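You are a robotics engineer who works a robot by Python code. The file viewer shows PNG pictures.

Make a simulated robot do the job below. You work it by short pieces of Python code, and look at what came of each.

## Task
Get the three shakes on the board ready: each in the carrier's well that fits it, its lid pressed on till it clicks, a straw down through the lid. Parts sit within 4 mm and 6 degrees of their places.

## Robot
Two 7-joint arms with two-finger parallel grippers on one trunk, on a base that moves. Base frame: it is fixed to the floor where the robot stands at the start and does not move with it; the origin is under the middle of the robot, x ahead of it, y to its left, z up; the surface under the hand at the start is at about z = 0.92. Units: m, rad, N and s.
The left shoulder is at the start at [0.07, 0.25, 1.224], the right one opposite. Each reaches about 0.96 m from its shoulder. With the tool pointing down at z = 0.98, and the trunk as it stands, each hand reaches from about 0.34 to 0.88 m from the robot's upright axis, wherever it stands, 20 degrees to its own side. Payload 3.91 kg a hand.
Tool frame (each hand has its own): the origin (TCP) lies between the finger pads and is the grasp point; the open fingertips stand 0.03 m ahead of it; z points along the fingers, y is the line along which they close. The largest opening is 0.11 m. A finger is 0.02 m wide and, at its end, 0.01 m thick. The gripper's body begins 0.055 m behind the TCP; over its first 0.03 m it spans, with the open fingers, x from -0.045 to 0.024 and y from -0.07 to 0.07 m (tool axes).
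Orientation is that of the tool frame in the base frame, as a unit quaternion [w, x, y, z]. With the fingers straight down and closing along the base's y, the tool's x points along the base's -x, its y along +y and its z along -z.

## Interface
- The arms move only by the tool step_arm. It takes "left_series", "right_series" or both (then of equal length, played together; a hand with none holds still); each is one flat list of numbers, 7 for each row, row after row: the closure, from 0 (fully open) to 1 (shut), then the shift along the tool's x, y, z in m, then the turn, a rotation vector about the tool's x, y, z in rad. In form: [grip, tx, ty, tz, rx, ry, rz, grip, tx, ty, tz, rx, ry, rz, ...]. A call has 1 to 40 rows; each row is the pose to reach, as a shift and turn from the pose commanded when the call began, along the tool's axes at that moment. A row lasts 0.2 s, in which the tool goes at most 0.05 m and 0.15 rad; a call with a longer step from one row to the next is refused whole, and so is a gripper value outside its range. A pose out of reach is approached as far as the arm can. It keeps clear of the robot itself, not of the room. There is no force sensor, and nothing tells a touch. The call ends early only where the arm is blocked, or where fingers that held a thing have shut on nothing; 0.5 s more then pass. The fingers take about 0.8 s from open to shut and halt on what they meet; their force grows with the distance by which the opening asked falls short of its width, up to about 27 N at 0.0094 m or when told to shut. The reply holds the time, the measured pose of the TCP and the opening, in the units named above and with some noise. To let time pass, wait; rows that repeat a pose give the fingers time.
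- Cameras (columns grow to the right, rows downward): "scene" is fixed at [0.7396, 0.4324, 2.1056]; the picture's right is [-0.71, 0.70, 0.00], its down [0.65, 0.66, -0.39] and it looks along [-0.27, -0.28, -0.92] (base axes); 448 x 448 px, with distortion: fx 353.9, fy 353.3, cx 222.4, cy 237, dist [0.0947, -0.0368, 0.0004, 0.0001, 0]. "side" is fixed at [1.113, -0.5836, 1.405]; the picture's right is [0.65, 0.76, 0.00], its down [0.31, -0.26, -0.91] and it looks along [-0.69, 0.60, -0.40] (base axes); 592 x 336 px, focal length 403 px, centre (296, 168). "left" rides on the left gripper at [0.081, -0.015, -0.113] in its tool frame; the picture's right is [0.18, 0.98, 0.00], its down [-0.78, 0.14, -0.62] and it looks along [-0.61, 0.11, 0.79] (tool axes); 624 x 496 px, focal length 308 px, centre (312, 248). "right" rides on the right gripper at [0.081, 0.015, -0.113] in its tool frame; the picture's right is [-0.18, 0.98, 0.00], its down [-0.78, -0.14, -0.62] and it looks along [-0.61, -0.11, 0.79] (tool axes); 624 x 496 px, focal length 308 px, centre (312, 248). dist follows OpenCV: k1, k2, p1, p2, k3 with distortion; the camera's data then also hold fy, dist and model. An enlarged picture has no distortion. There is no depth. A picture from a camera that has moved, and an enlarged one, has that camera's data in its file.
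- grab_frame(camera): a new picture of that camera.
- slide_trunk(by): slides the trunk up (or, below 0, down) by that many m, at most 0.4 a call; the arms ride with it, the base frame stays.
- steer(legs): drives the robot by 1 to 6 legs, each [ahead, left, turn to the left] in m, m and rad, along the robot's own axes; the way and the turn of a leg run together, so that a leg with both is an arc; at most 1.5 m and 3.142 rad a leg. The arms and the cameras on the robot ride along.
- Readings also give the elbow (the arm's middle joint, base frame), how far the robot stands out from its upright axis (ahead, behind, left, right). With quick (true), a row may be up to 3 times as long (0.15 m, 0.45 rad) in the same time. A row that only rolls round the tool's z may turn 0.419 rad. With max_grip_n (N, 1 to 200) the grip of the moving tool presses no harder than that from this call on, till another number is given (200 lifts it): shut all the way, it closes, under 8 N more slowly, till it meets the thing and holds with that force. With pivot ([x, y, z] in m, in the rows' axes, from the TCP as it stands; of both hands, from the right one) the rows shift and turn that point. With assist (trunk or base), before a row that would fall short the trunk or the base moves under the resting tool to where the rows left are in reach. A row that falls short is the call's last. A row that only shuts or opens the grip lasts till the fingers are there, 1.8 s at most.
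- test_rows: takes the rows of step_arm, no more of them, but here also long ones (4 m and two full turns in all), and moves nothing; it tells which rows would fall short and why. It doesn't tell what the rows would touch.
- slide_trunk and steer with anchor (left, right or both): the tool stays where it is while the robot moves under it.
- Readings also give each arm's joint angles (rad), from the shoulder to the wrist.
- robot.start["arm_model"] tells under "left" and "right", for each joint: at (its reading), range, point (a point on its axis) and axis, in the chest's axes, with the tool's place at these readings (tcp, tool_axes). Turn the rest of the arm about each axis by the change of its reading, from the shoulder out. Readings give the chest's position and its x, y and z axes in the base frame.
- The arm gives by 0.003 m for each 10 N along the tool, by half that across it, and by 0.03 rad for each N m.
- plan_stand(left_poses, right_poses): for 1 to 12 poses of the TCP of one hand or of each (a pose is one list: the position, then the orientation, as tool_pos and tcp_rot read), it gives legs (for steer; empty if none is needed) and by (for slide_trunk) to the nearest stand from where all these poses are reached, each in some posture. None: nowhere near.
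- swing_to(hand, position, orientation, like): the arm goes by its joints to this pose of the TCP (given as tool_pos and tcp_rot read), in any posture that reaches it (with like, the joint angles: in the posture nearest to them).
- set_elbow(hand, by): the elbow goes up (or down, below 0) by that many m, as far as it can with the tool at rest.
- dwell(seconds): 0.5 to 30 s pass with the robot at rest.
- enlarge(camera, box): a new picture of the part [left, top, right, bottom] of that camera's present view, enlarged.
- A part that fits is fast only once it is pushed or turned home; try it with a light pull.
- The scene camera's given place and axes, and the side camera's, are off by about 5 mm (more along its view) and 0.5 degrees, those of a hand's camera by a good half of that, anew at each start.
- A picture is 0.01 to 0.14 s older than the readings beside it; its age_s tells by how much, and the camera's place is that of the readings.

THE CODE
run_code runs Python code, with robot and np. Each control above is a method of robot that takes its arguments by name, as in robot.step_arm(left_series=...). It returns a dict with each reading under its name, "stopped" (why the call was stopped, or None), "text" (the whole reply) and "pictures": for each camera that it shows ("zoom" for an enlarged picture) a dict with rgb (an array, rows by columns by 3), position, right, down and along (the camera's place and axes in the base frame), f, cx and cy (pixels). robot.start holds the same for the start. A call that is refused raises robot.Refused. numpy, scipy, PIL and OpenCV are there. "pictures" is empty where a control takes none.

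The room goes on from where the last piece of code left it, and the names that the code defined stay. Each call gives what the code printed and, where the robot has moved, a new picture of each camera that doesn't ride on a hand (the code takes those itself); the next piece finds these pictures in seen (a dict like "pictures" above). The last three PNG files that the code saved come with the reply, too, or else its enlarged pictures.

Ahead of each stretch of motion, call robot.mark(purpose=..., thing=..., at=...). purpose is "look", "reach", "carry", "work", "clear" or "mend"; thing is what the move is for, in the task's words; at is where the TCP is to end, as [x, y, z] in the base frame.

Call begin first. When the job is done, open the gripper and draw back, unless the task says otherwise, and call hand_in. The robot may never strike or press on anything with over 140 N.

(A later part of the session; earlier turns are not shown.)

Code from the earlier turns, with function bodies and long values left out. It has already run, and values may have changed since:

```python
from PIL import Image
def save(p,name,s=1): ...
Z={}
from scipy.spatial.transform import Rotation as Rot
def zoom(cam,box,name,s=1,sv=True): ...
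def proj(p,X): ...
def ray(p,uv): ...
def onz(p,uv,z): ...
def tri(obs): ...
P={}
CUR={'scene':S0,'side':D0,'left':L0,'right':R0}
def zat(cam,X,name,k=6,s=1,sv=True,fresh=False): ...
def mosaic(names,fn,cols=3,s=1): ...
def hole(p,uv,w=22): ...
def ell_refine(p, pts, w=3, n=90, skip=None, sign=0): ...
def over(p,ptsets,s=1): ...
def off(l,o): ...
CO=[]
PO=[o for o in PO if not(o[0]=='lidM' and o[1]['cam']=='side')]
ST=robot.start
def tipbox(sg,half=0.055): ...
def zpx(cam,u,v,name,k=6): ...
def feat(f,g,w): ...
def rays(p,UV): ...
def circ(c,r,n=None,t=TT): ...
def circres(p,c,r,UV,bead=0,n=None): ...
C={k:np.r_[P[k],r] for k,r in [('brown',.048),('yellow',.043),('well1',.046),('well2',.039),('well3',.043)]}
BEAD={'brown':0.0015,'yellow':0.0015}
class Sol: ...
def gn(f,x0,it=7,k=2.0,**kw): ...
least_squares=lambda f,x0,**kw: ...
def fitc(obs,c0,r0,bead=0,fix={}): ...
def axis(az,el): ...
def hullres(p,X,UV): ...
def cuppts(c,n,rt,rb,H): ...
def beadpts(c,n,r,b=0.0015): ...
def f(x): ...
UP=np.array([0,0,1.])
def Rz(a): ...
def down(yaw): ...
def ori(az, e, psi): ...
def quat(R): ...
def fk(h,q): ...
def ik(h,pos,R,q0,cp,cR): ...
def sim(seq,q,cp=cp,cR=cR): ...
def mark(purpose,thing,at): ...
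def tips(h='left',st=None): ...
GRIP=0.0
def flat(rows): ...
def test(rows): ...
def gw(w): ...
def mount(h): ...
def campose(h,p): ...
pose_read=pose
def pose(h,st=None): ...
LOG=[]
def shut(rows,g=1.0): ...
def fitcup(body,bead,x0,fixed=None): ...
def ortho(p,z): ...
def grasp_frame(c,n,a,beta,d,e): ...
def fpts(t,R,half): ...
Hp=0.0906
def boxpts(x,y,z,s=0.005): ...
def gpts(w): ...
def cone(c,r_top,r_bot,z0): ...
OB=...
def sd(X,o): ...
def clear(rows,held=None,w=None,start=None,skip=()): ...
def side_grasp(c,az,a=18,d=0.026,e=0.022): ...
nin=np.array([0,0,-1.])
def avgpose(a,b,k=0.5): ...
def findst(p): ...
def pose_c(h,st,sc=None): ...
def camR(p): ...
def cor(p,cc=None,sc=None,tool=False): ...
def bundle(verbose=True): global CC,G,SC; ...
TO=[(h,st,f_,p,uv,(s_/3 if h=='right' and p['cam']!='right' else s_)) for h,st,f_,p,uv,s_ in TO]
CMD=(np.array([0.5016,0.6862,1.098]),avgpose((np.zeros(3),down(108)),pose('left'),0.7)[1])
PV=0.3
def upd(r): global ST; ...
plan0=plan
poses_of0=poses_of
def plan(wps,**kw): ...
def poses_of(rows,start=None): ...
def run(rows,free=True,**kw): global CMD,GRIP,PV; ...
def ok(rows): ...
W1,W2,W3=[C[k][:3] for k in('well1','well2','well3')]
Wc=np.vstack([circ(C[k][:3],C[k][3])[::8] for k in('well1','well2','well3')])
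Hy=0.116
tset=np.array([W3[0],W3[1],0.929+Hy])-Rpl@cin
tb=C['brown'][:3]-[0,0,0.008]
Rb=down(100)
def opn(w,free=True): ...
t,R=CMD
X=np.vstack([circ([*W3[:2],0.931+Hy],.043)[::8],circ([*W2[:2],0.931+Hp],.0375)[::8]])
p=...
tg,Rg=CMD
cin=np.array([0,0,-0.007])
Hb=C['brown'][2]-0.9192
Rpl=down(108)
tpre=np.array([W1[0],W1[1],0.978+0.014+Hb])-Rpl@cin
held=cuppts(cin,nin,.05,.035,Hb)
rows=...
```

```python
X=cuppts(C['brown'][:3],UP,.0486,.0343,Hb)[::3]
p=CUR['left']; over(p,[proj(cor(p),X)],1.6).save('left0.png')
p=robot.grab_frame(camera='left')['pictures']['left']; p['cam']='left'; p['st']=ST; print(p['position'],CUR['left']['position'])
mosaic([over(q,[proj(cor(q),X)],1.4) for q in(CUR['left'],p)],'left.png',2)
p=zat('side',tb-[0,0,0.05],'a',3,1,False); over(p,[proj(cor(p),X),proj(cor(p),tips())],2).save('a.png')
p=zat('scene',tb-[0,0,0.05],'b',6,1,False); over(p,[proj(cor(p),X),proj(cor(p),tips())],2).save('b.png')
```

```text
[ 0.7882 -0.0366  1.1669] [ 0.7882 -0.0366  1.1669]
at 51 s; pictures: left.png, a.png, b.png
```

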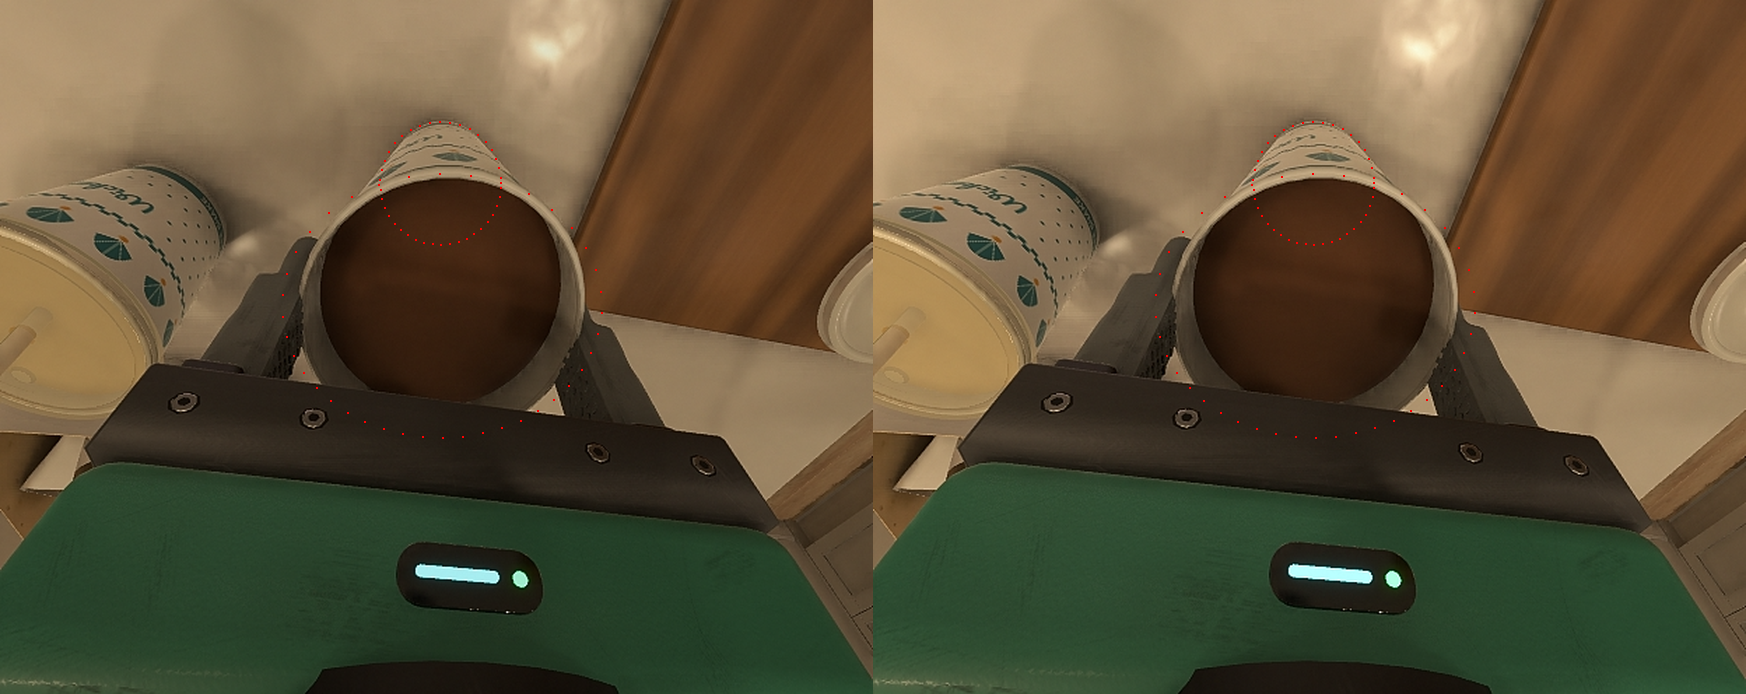

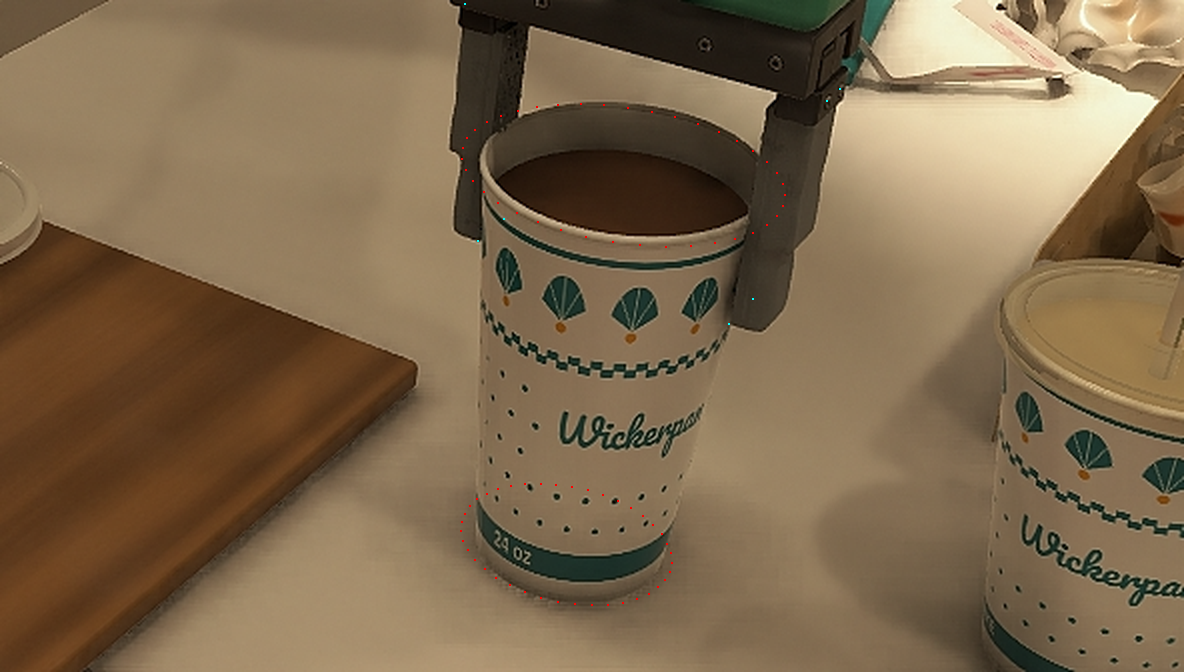

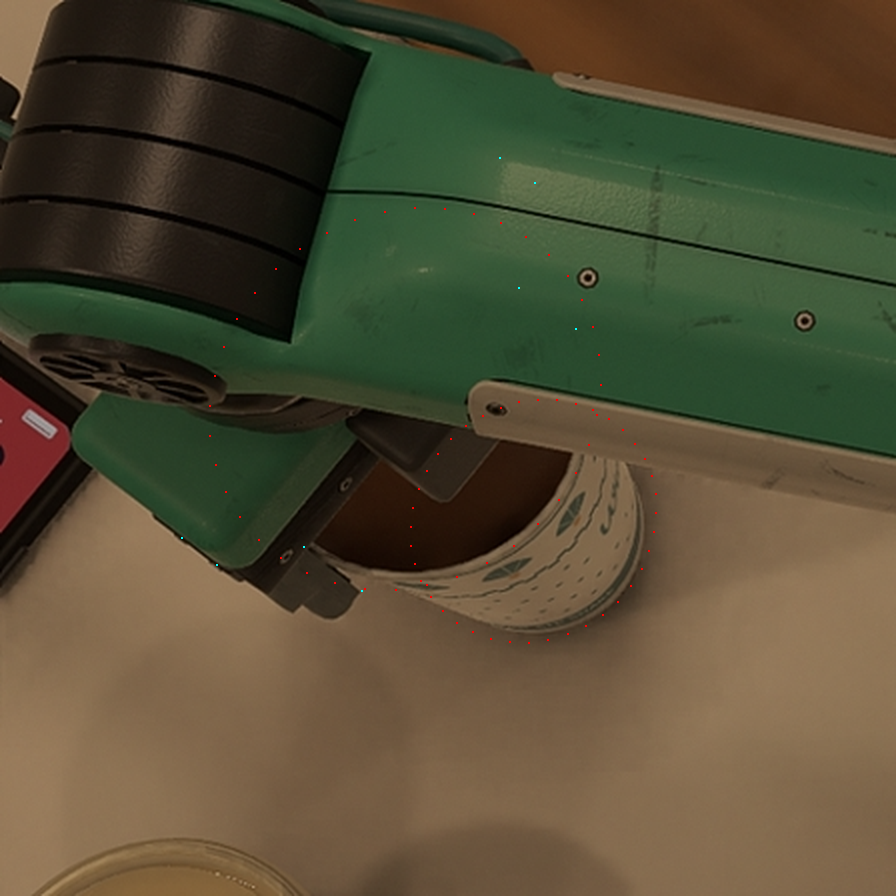

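```python
mark('mend','large shake',tb)
opn(.108)
X=cuppts(C['brown'][:3],UP,.0486,.0343,Hb)[::3]
p=CUR['left']; over(p,[proj(cor(p),X)],1.6).save('left.png')
p=zat('side',tb-[0,0,0.05],'a',3,1,False); over(p,[proj(cor(p),X),proj(cor(p),tips())],2).save('a.png')
```

```text
stopped: None | t 51.6 pos [0.7601 0.0396 1.0539] err mm [0.8 2.2 2. ] rot err mrad [ 0.7 -0.8 -0.5] w 0.1076 q [1.395, 0.911, -1.241, 1.499, -1.695, 1.749, -0.457]
at 52 s; pictures: scene, side, left.png, a.png
```

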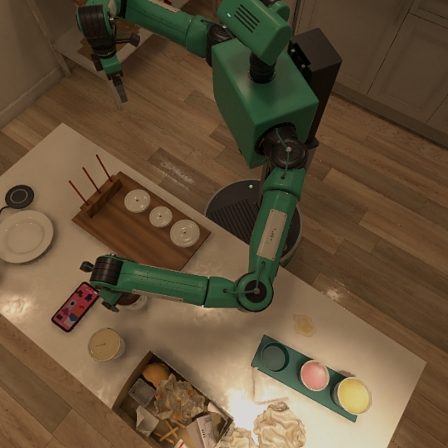

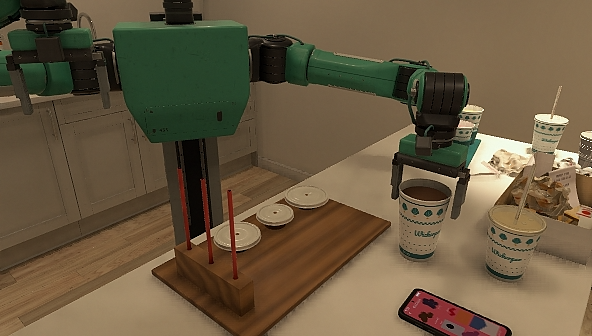

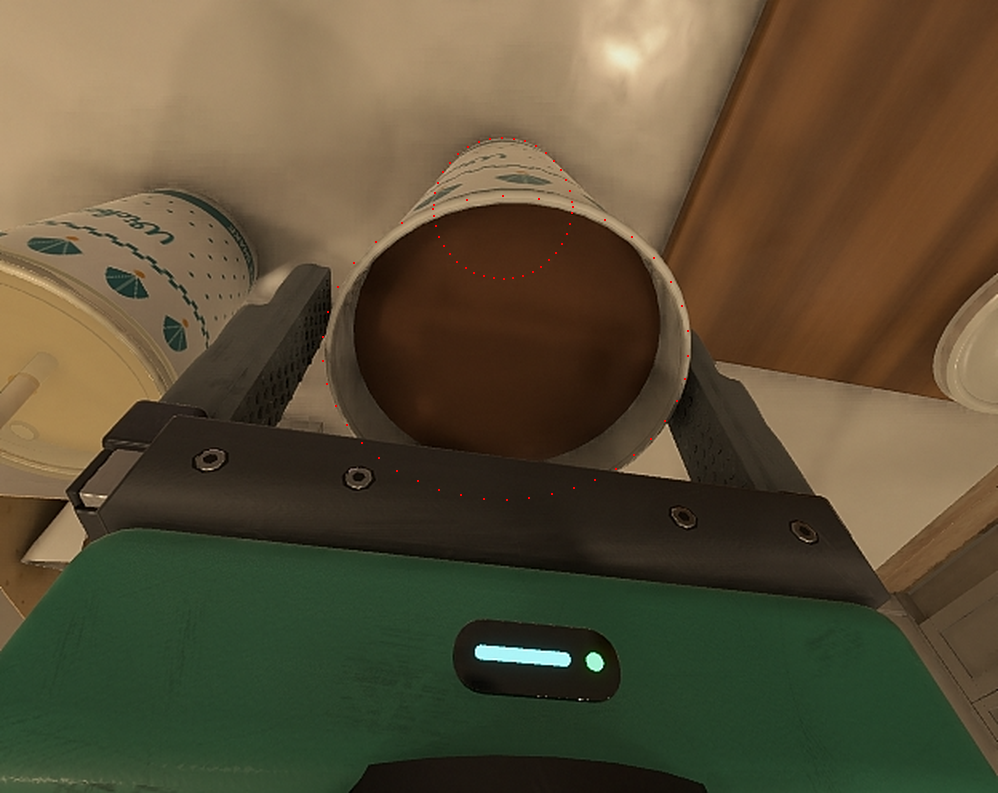

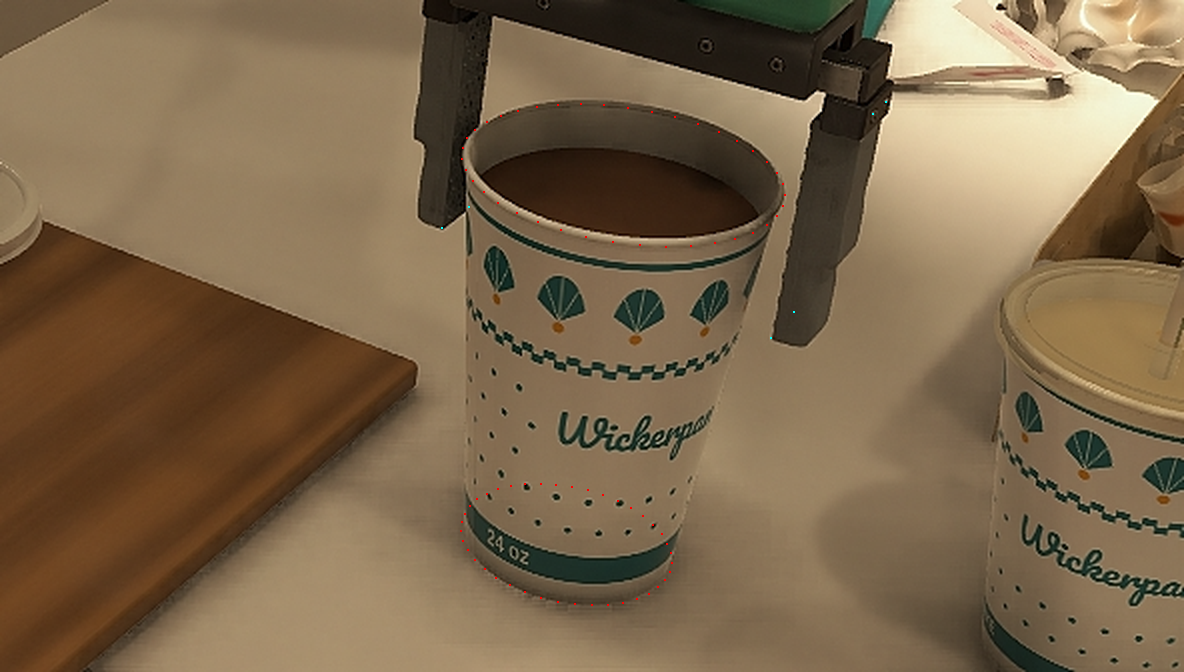

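```python
run([[1,0,0,0,0,0,0]],max_grip_n=12); pA=CUR['left']
tg,Rg=CMD
mark('carry','large shake',tpre-[0,0,0.06])
run(plan([(tg+[-0.002,0.004,0.02],Rb,1,0.3)],ramp=5)); pB=CUR['left']
mosaic([Image.fromarray(q['rgb']) for q in(pA,pB)],'left.png',2,1.4)
t,R=pose('left'); cin=np.array([0.001,0,-0.006]); X=cuppts(t+R@cin,R@nin,.0486,.0343,Hb)[::3]
p=zat('side',t-[0,0,0.06],'a',3,1,False); over(p,[proj(cor(p),X),proj(cor(p),tips())],2).save('a.png')
```

```text
stopped: None | t 53.1 pos [0.7603 0.0383 1.0541] err mm [0.7 0.  1.4] rot err mrad [ 0.4 -1.7  0.2] w 0.0914 q [1.395, 0.909, -1.241, 1.497, -1.696, 1.749, -0.457]
stopped: None | t 54.4 pos [0.7597 0.0428 1.0738] err mm [1.9 0.6 0.7] rot err mrad [-5.   0.2 -0.2] w 0.0877 q [1.419, 0.918, -1.227, 1.504, -1.679, 1.78, -0.459]
at 54 s; pictures: scene, side, left.png, a.png
```

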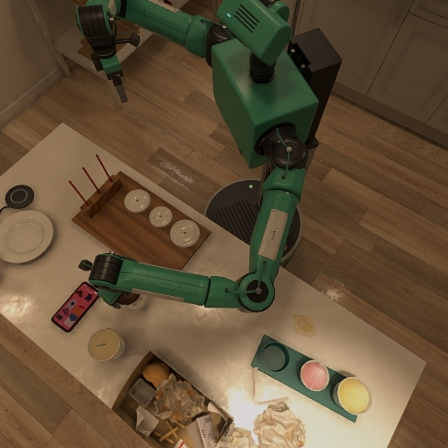

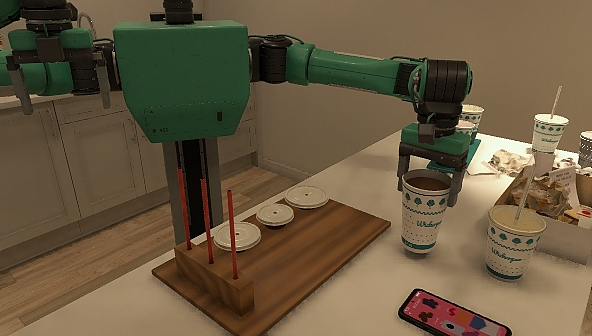

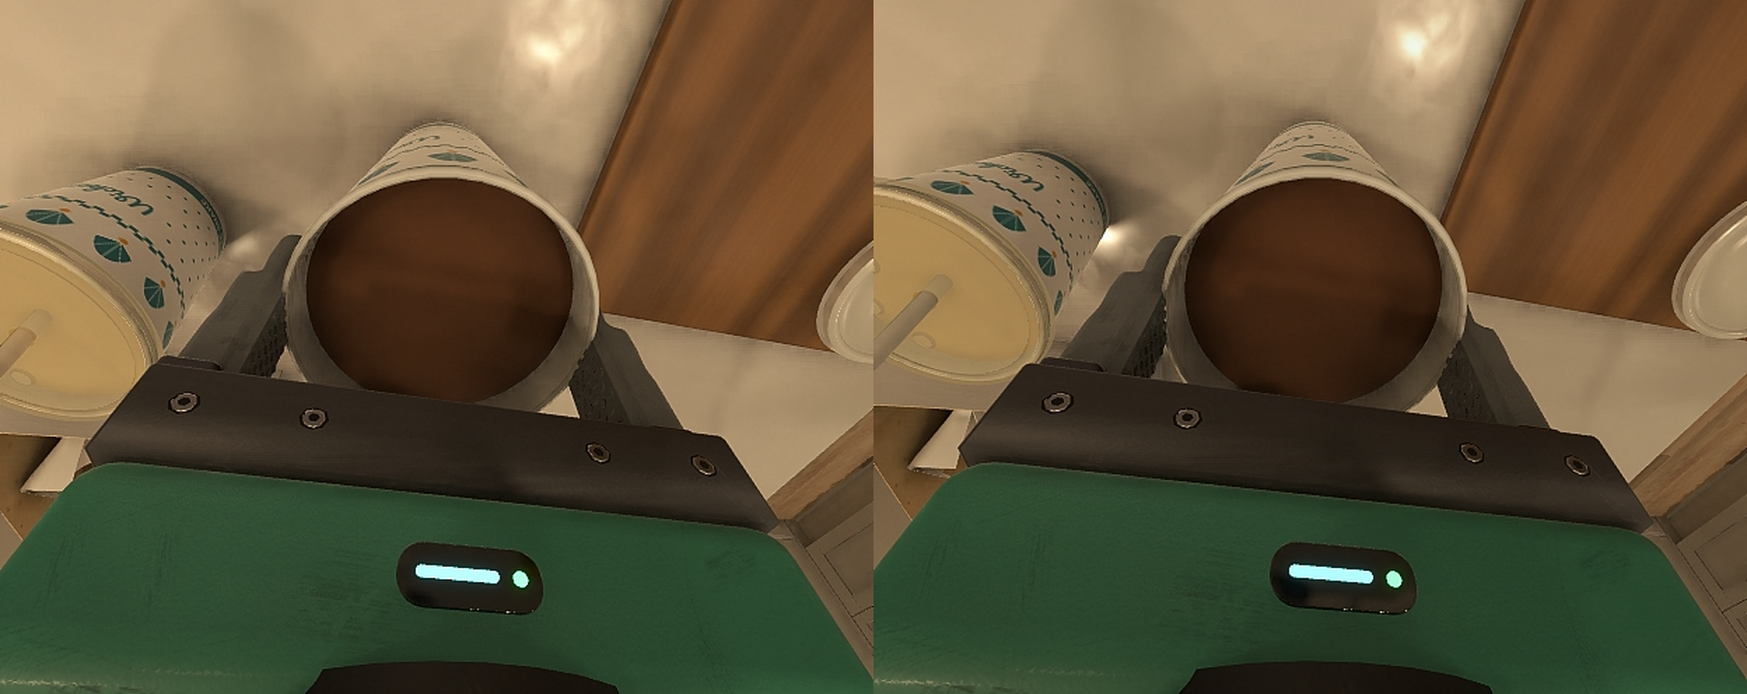

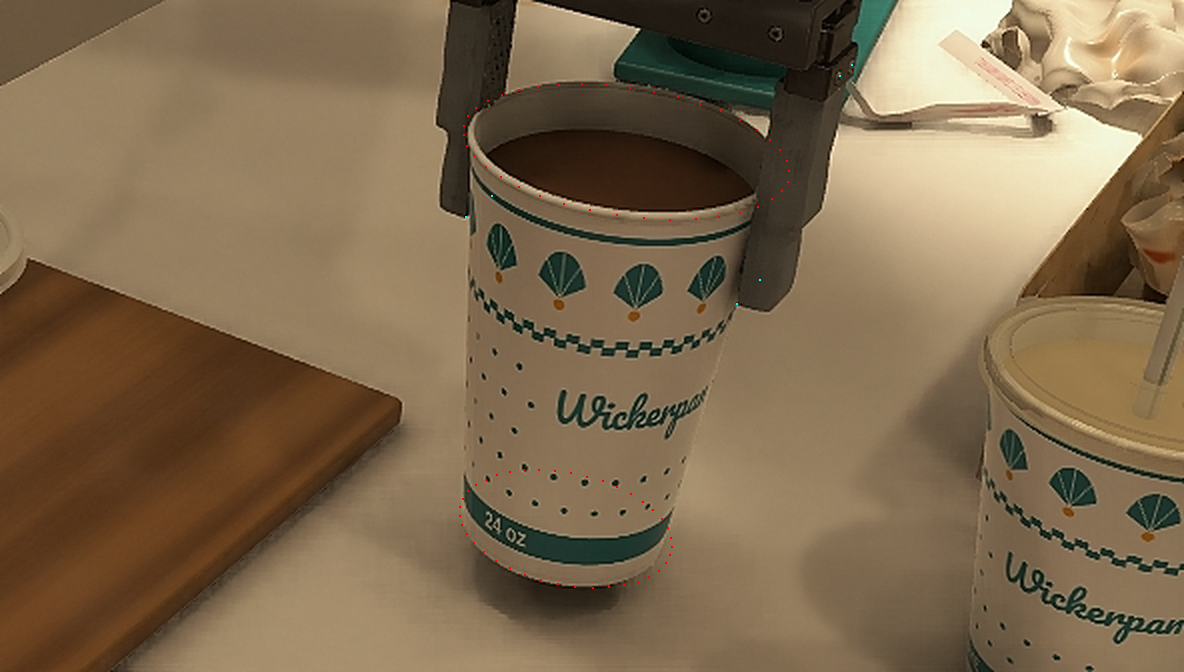

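```python
tpre=np.array([W1[0],W1[1],0.978+0.014+Hb])-Rpl@cin
rows=plan([([.725,.12,1.105],Rb,1,0.7),(tpre+[0.04,-0.10,0.012],Rpl,1,0.7),(tpre+[0.01,-0.025,0.01],Rpl,1,0.6),(tpre,Rpl,1,0.5)],ramp=5)
clear(rows,held,0.098,skip=['brown']); ok(rows); run(rows)
t,R=pose('left'); X=cuppts(t+R@cin,R@nin,.0486,.0343,Hb)[::3]
p=CUR['left']; over(p,[proj(cor(p),X),proj(cor(p),Wc)],1.6).save('left.png')
p=zat('side',t-[0,0,0.07],'a',3.8,1,False); over(p,[proj(cor(p),X),proj(cor(p),Wc)],2).save('a.png')
```

```text
clearances {'well1': (0.0138, 19.0), 'table': (0.0212, 0.0)}
20 rows: every row is in reach
stopped: None | t 59.6 pos [0.5738 0.4813 1.1255] err mm [ 1.3  0.3 -1.2] rot err mrad [-5.1  0.8  1.5] w 0.0874 q [1.4, 1.911, -1.218, 1.71, -1.484, 1.749, -1.056]
at 60 s; pictures: scene, side, left.png, a.png
```

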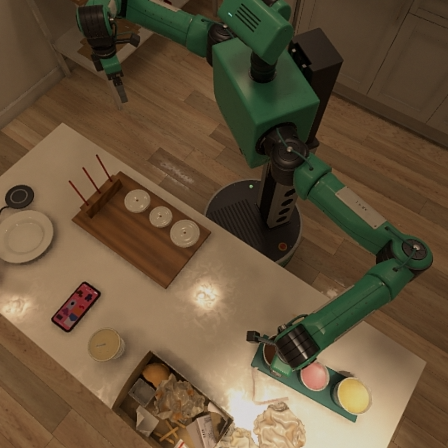

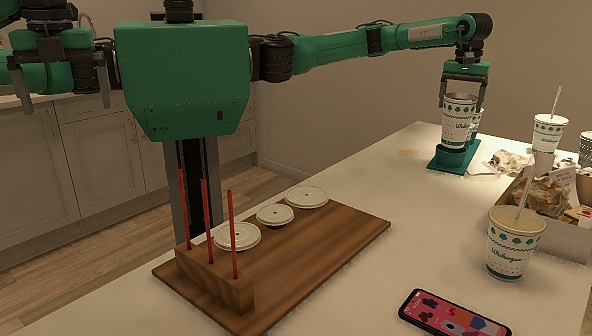

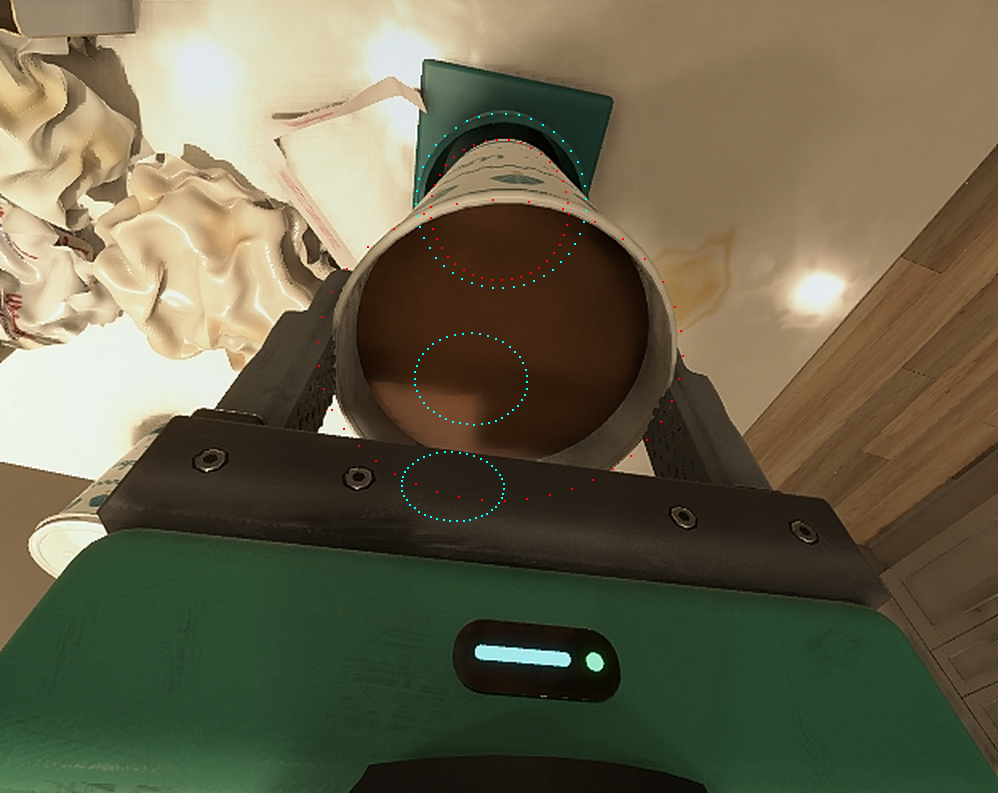

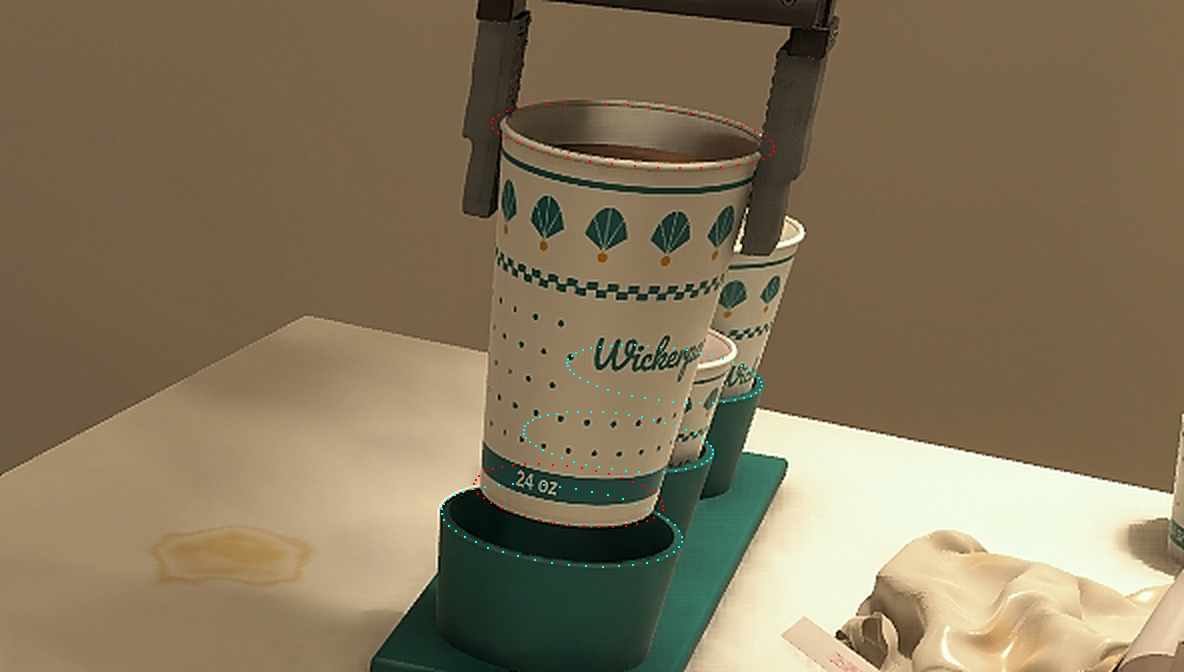

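```python
tset=np.array([W1[0],W1[1],0.929+Hb])-Rpl@cin
run(plan([(tset+[0,0,0.03],Rpl,1,0.35),(tset,Rpl,1,0.2)],ramp=4),free=False); print(tset)
t,R=pose('left'); X=circ([*W1[:2],0.931+Hb],.0486)[::8]
p=CUR['left']; over(p,[proj(cor(p),X),proj(cor(p),Wc)],1.6).save('left.png')
p=zat('side',t-[0,0,0.04],'a',4.5,1,False); over(p,[proj(cor(p),X),proj(cor(p),Wc)],2).save('a.png')
LR={'lidS':.0411,'lidM':.047,'lidL':.0525}
p=zat('scene',P['lidS'],'b',4.5,1,False); over(p,[proj(cor(p),np.vstack([circ(P[k]-[0,0,.0064],LR[k])[::8],P[k]])) for k in LR],1.8).save('b.png')
```

```text
stopped: None | t 61.4 pos [0.5721 0.4818 1.0653] err mm [-0.4  0.9  1.6] rot err mrad [-4.6  0.4  2.5] w 0.0874 q [1.372, 1.932, -1.358, 1.738, -1.494, 1.583, -1.059]
[0.5725 0.481  1.0637]
at 61 s; pictures: scene, side, left.png, a.png, b.png
```

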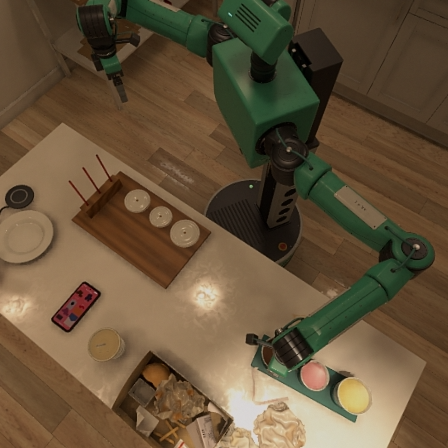

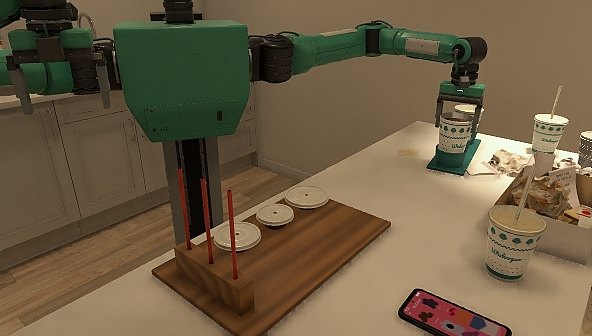

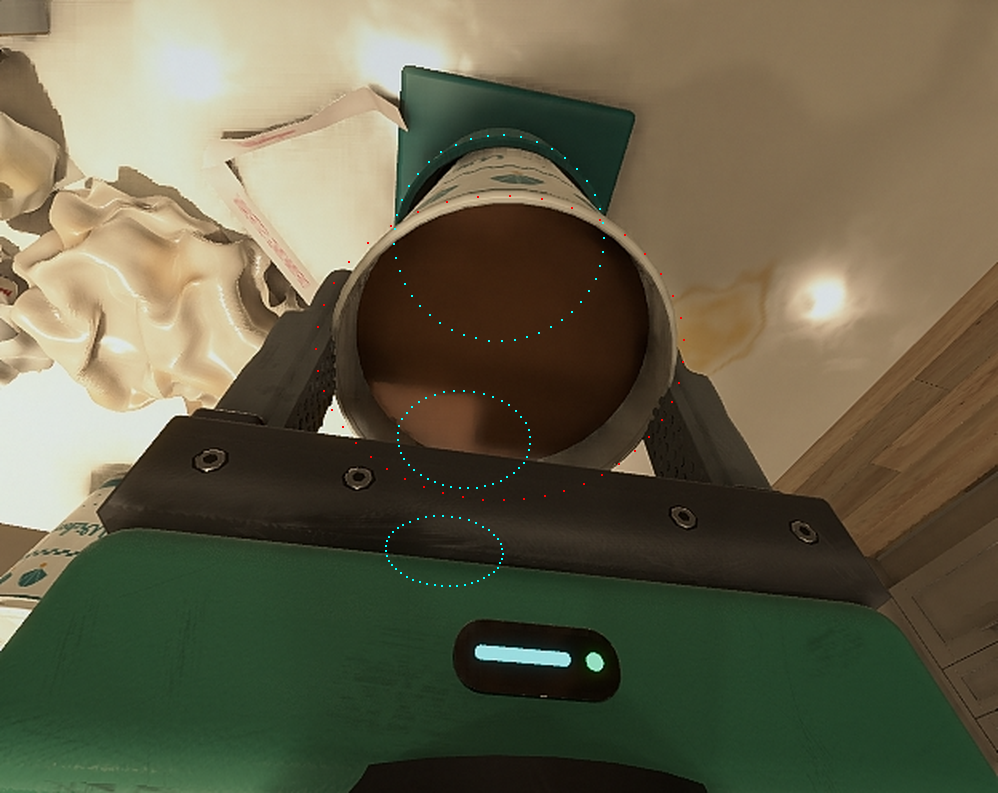

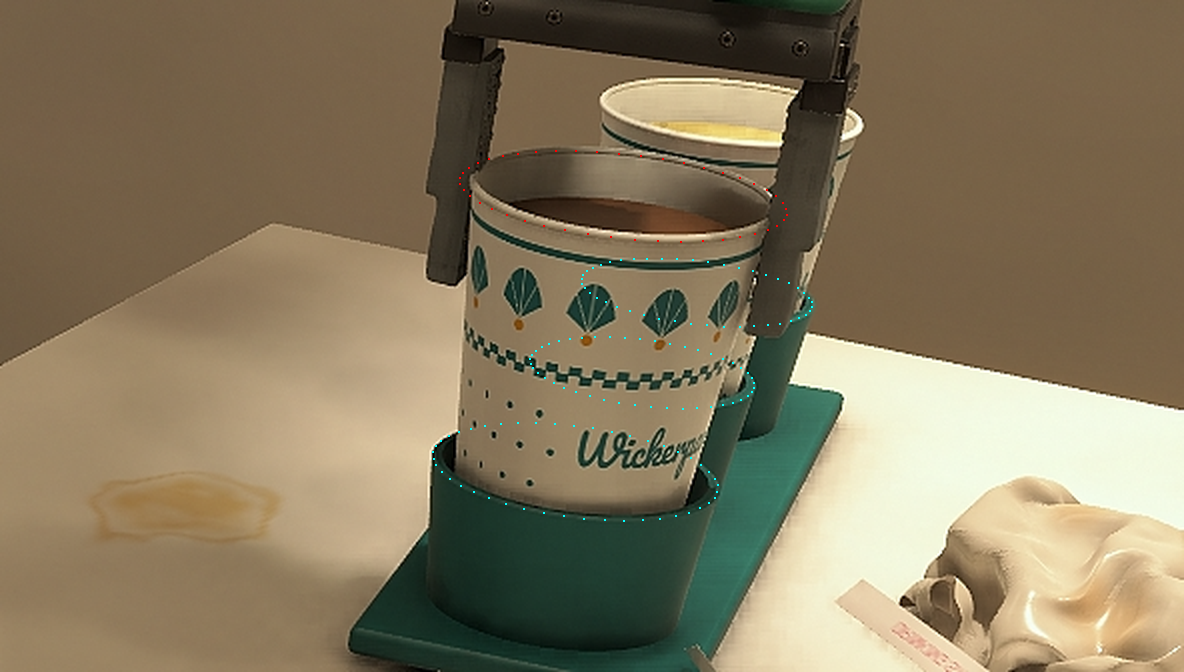

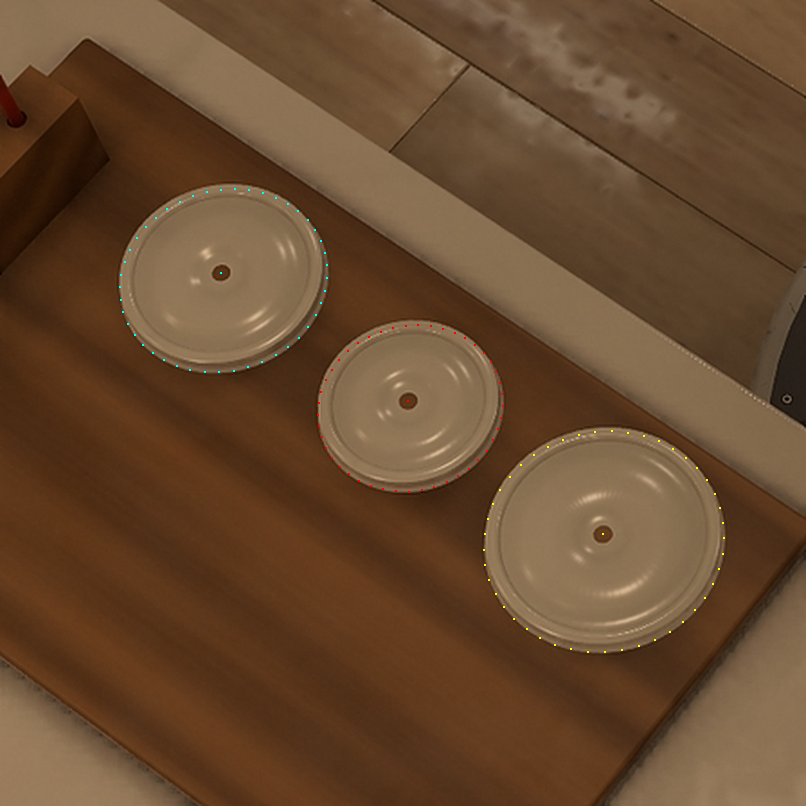

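```python
for i,uv in zip([3,2,1,0],[(485.5,8),(554,17),(727.5,39),(800,48.5)]): TO.append(('left',ST,('screw',i),Z['a'],np.array(uv)/2,0.7))
OB['brown']=cone([*W1[:2],1.0735],.0497,.035,.931)
mark('clear','large shake',CMD[0]+[0,0,0.06]); opn(.11); t,R=CMD
tl=np.array([*P['lidM'][:2],0.9705]); Rl=down(58)
rows=plan([(t+[0,0,0.05],R,0,0.6),([.57,.38,1.135],down(104),0),(tl+[0.008,0.07,0.065],Rl,gw(.106)),(tl+[0,0,0.04],Rl,gw(.106),0.7)]); clear(rows); ok(rows)
clear(plan([(tl,Rl,gw(.106))],start=(tl+[0,0,.04],Rl)))
mark('reach','medium lid',tl); run(rows)
X=np.vstack([circ([*W3[:2],0.931+Hy],.043)[::8],circ([*W2[:2],0.931+Hp],.0375)[::8],circ([*W1[:2],0.931+Hb],.0486)[::8]])
ims=[]
for k,W,H in(('B',W1,Hb),('P',W2,Hp),('Y',W3,Hy)):
    for c in('scene','side'):
        p=zat(c,[*W[:2],0.931+H],c+'_rim'+k,6,1,False); ims.append(over(p,[proj(cor(p),X)],1.3))
mosaic(ims,'m1.png',2)
p=zat('left',P['lidM'],'left_lidM',2.5,1,False); over(p,[proj(cor(p),np.vstack([circ(P['lidM']-[0,0,.0064],LR['lidM'])[::8],P['lidM']]))],1.6).save('left.png')
```

```text
stopped: None | t 62.4 pos [0.5727 0.4811 1.0638] err mm [0.3 0.2 0.1] rot err mrad [ 1.6 -5.8  1.2] w 0.1102 q [1.37, 1.934, -1.361, 1.745, -1.501, 1.573, -1.056]
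clearances {'brown': (0.0052, 1.0), 'lidS': (0.0277, 18.5), 'lidM': (0.0174, 20.0), 'straw1': (0.0396, 20.0)}
21 rows: every row is in reach
clearances {'brown': (0.0034, 2.0), 'well1': (0.0167, 2.0)}
stopped: None | t 67.7 pos [ 0.5212 -0.234   1.0091] err mm [-2.9  0.7 -1.4] rot err mrad [-0.1 -2.4 -3.4] w 0.107 q [1.358, 0.412, -1.377, 1.822, -1.74, 1.719, -0.375]
at 68 s; pictures: scene, side, m1.png, left.png
```

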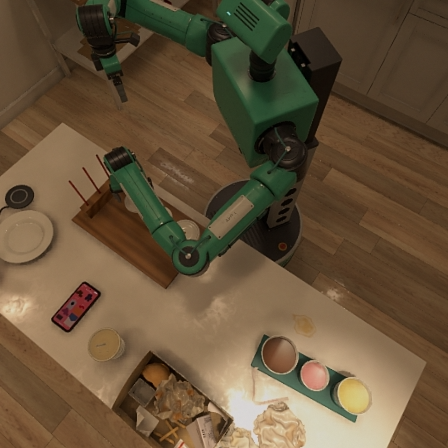

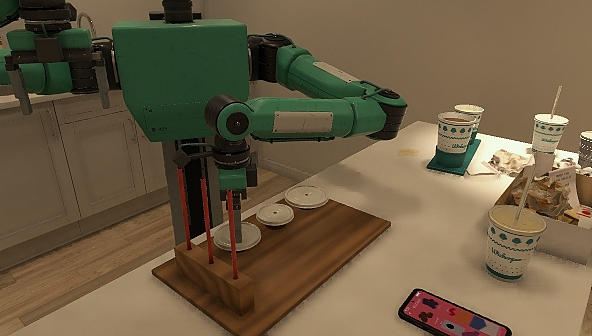

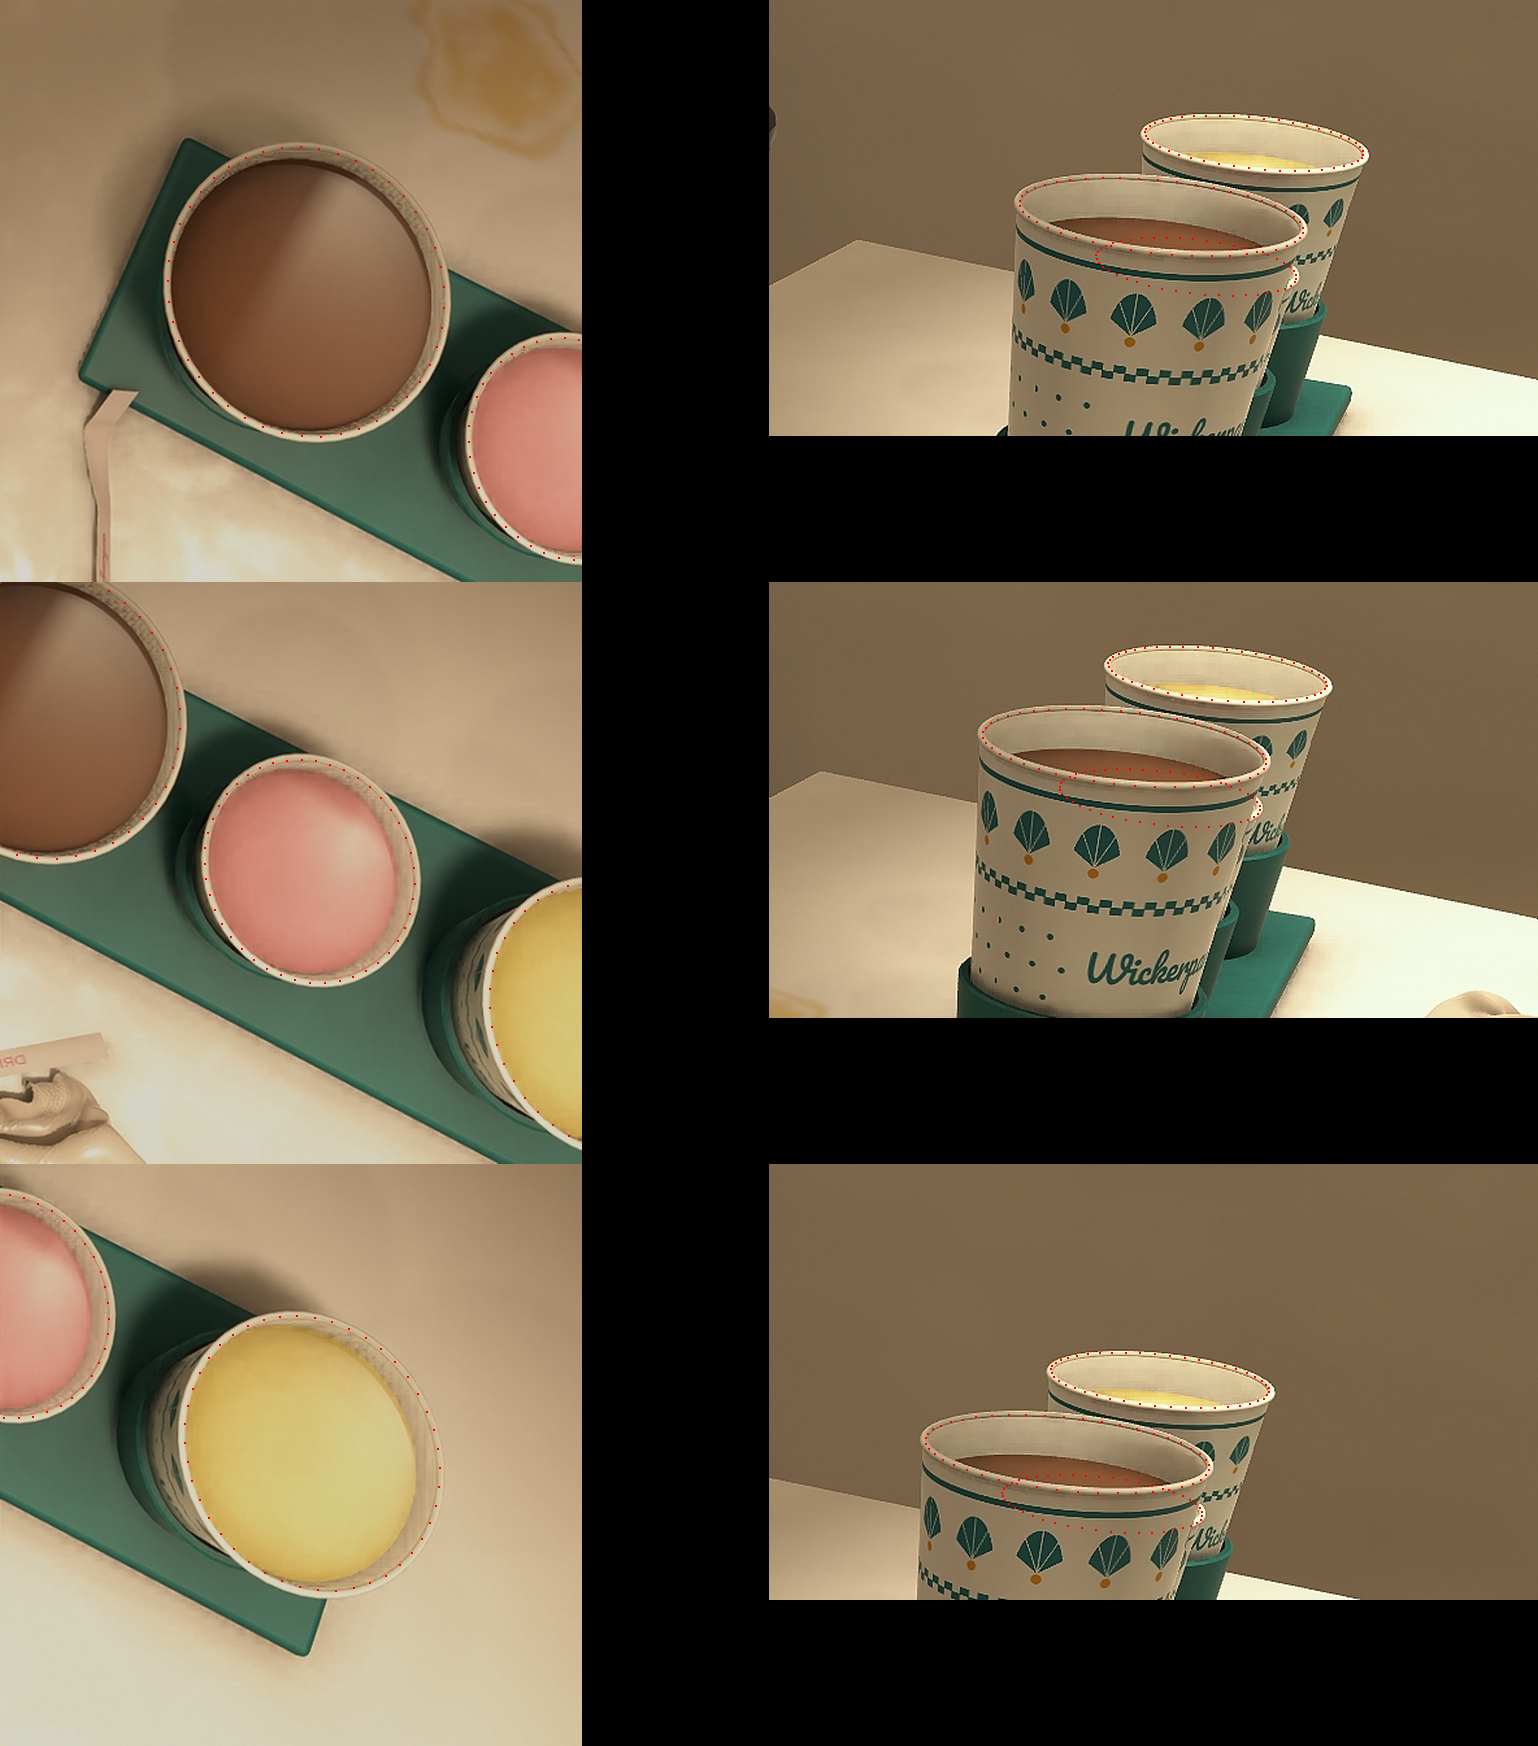

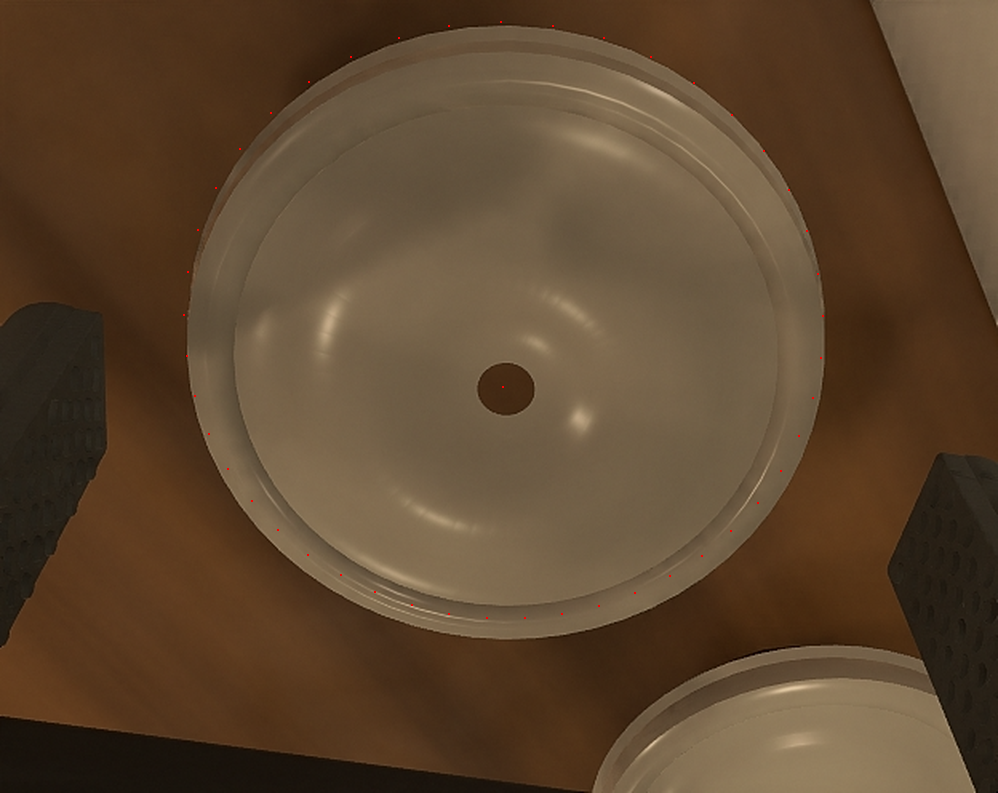

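```python
def rim_edges(p,c,r,bead=0.0015,w=2.5,skip=None,q=None,n=90):
    from scipy.spatial import ConvexHull
    uv=proj(q or cor(p),beadpts(np.array(c),UP,r,bead)); uv=uv[ConvexHull(uv).vertices]
    return ell_refine(p,uv,w,n,skip)
ims=[]
for k,W,H,r_ in(('B',W1,Hb,.0486),('P',W2,Hp,.0375),('Y',W3,Hy,.043)):
    C['rim'+k]=np.array([*W[:2],0.931+H,r_]); BEAD['rim'+k]=0.0015
    for nm in('scene_rim'+k,'side_rim'+k if k!='P' else 'side_pinkset'):
        p=Z[nm]; cv=proj(cor(p),C['rim'+k][:3])[0]
        sk=None
        if nm.startswith('side'): sk=lambda u,v:(v-cv[1]>0.13*(u-cv[0])+4) or (k=='P' and 240<u<310)
        e=rim_edges(p,C['rim'+k][:3],r_,skip=sk); CO.append(('rim'+k,p,e)); ims.append(over(p,[e]))
mosaic(ims,'m1.png',2)
uv,st=hole(Z['left_lidM'],np.array([506,389])/1.6,34); print(uv,st); PO.append(('lidM',Z['left_lidM'],uv))
bundle(); print(pose('left')[0],pose_c('left',ST)[0],CMD[0])
```

```text
[316.489  243.3482] [ 35  33 909]
scene [ 1.5319 -1.5112  3.114   2.6447  4.4813 -6.7508] [0.868  0.8504 0.7524 0.7683 0.8061 0.5539]
side [-3.8192  0.0754 -3.1581  2.262  -0.5084  3.0202] [0.6302 0.8369 0.8279 0.7736 0.603  0.6358]
left [-0.1225  1.3948  0.0202 -1.8138  0.5357  0.7804] [0.087  0.245  0.3195 0.9405 0.7285 0.5206]
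right [ 0.8483  2.6087  6.5389 -1.2672 -0.0253  0.557 ] [0.0833 0.2487 0.3149 1.1445 0.746  0.4853]
G [ 0.0234 -0.0646  0.0252  0.0459  0.0097  0.0009  0.0295  0.0054  0.0165 -0.0493]
dA [0.7019 0.497  0.978 ] [0.3081 0.3604 0.4402]
dB [0.7042 0.5123 0.9873] [0.3089 0.3648 0.4387]
dC [0.7083 0.5301 0.9878] [0.339  0.3785 0.5842]
lidL [ 0.4884 -0.0176  0.9601] [0.3708 0.4013 0.5101]
lidM [ 0.5238 -0.2347  0.9604] [0.4034 0.4586 0.5624]
lidS [ 0.5061 -0.1261  0.9601] [0.3926 0.4291 0.5345]
straw1b [ 0.5441 -0.3458  0.987 ] [0.4516 0.5187 0.5928]
straw1top [ 0.5441 -0.3455  1.1422] [0.4343 0.5037 0.5503]
straw2b [ 0.6032 -0.3361  0.987 ] [0.4529 0.5133 0.5881]
straw2top [ 0.6034 -0.336   1.1423] [0.4645 0.5058 0.5636]
straw3b [ 0.6625 -0.3265  0.987 ] [0.4569 0.511  0.5876]
straw3top [ 0.6625 -0.3262  1.1424] [0.4552 0.5024 0.5634]
brown [0.7591 0.0374 1.0597 0.0486] [0.3231 0.3569 0.4517 0.1175]
rimB [0.5726 0.48   1.0719 0.0487] [0.3336 0.3548 0.4615 0.1526]
rimP [0.5365 0.5866 1.0216 0.0376] [0.3617 0.4062 0.5553 0.1433]
rimY [0.5038 0.687  1.0466 0.0433] [0.3942 0.456  0.5531 0.14  ]
well1 [0.5726 0.48   0.9783 0.0439] [0.327  0.3632 0.4321 0.1259]
well2 [0.5371 0.5867 0.9781 0.037 ] [0.3713 0.4114 0.4638 0.1337]
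well3 [0.5033 0.6872 0.9774 0.0403] [0.412  0.478  0.5112 0.147 ]
yellow [0.6319 0.2313 1.0352 0.0429] [0.2956 0.3169 0.4245 0.1285]
state corr rms [0.52   0.3267 0.4475 0.2855 0.2817 0.1464]
  res ('right', ('corner', 1, -1), 'right') [0.3672 1.8797]
[ 0.5212 -0.234   1.0091] [ 0.5213 -0.2343  1.009 ] [ 0.5226 -0.2344  1.0098]
at 68 s; pictures: m1.png
```

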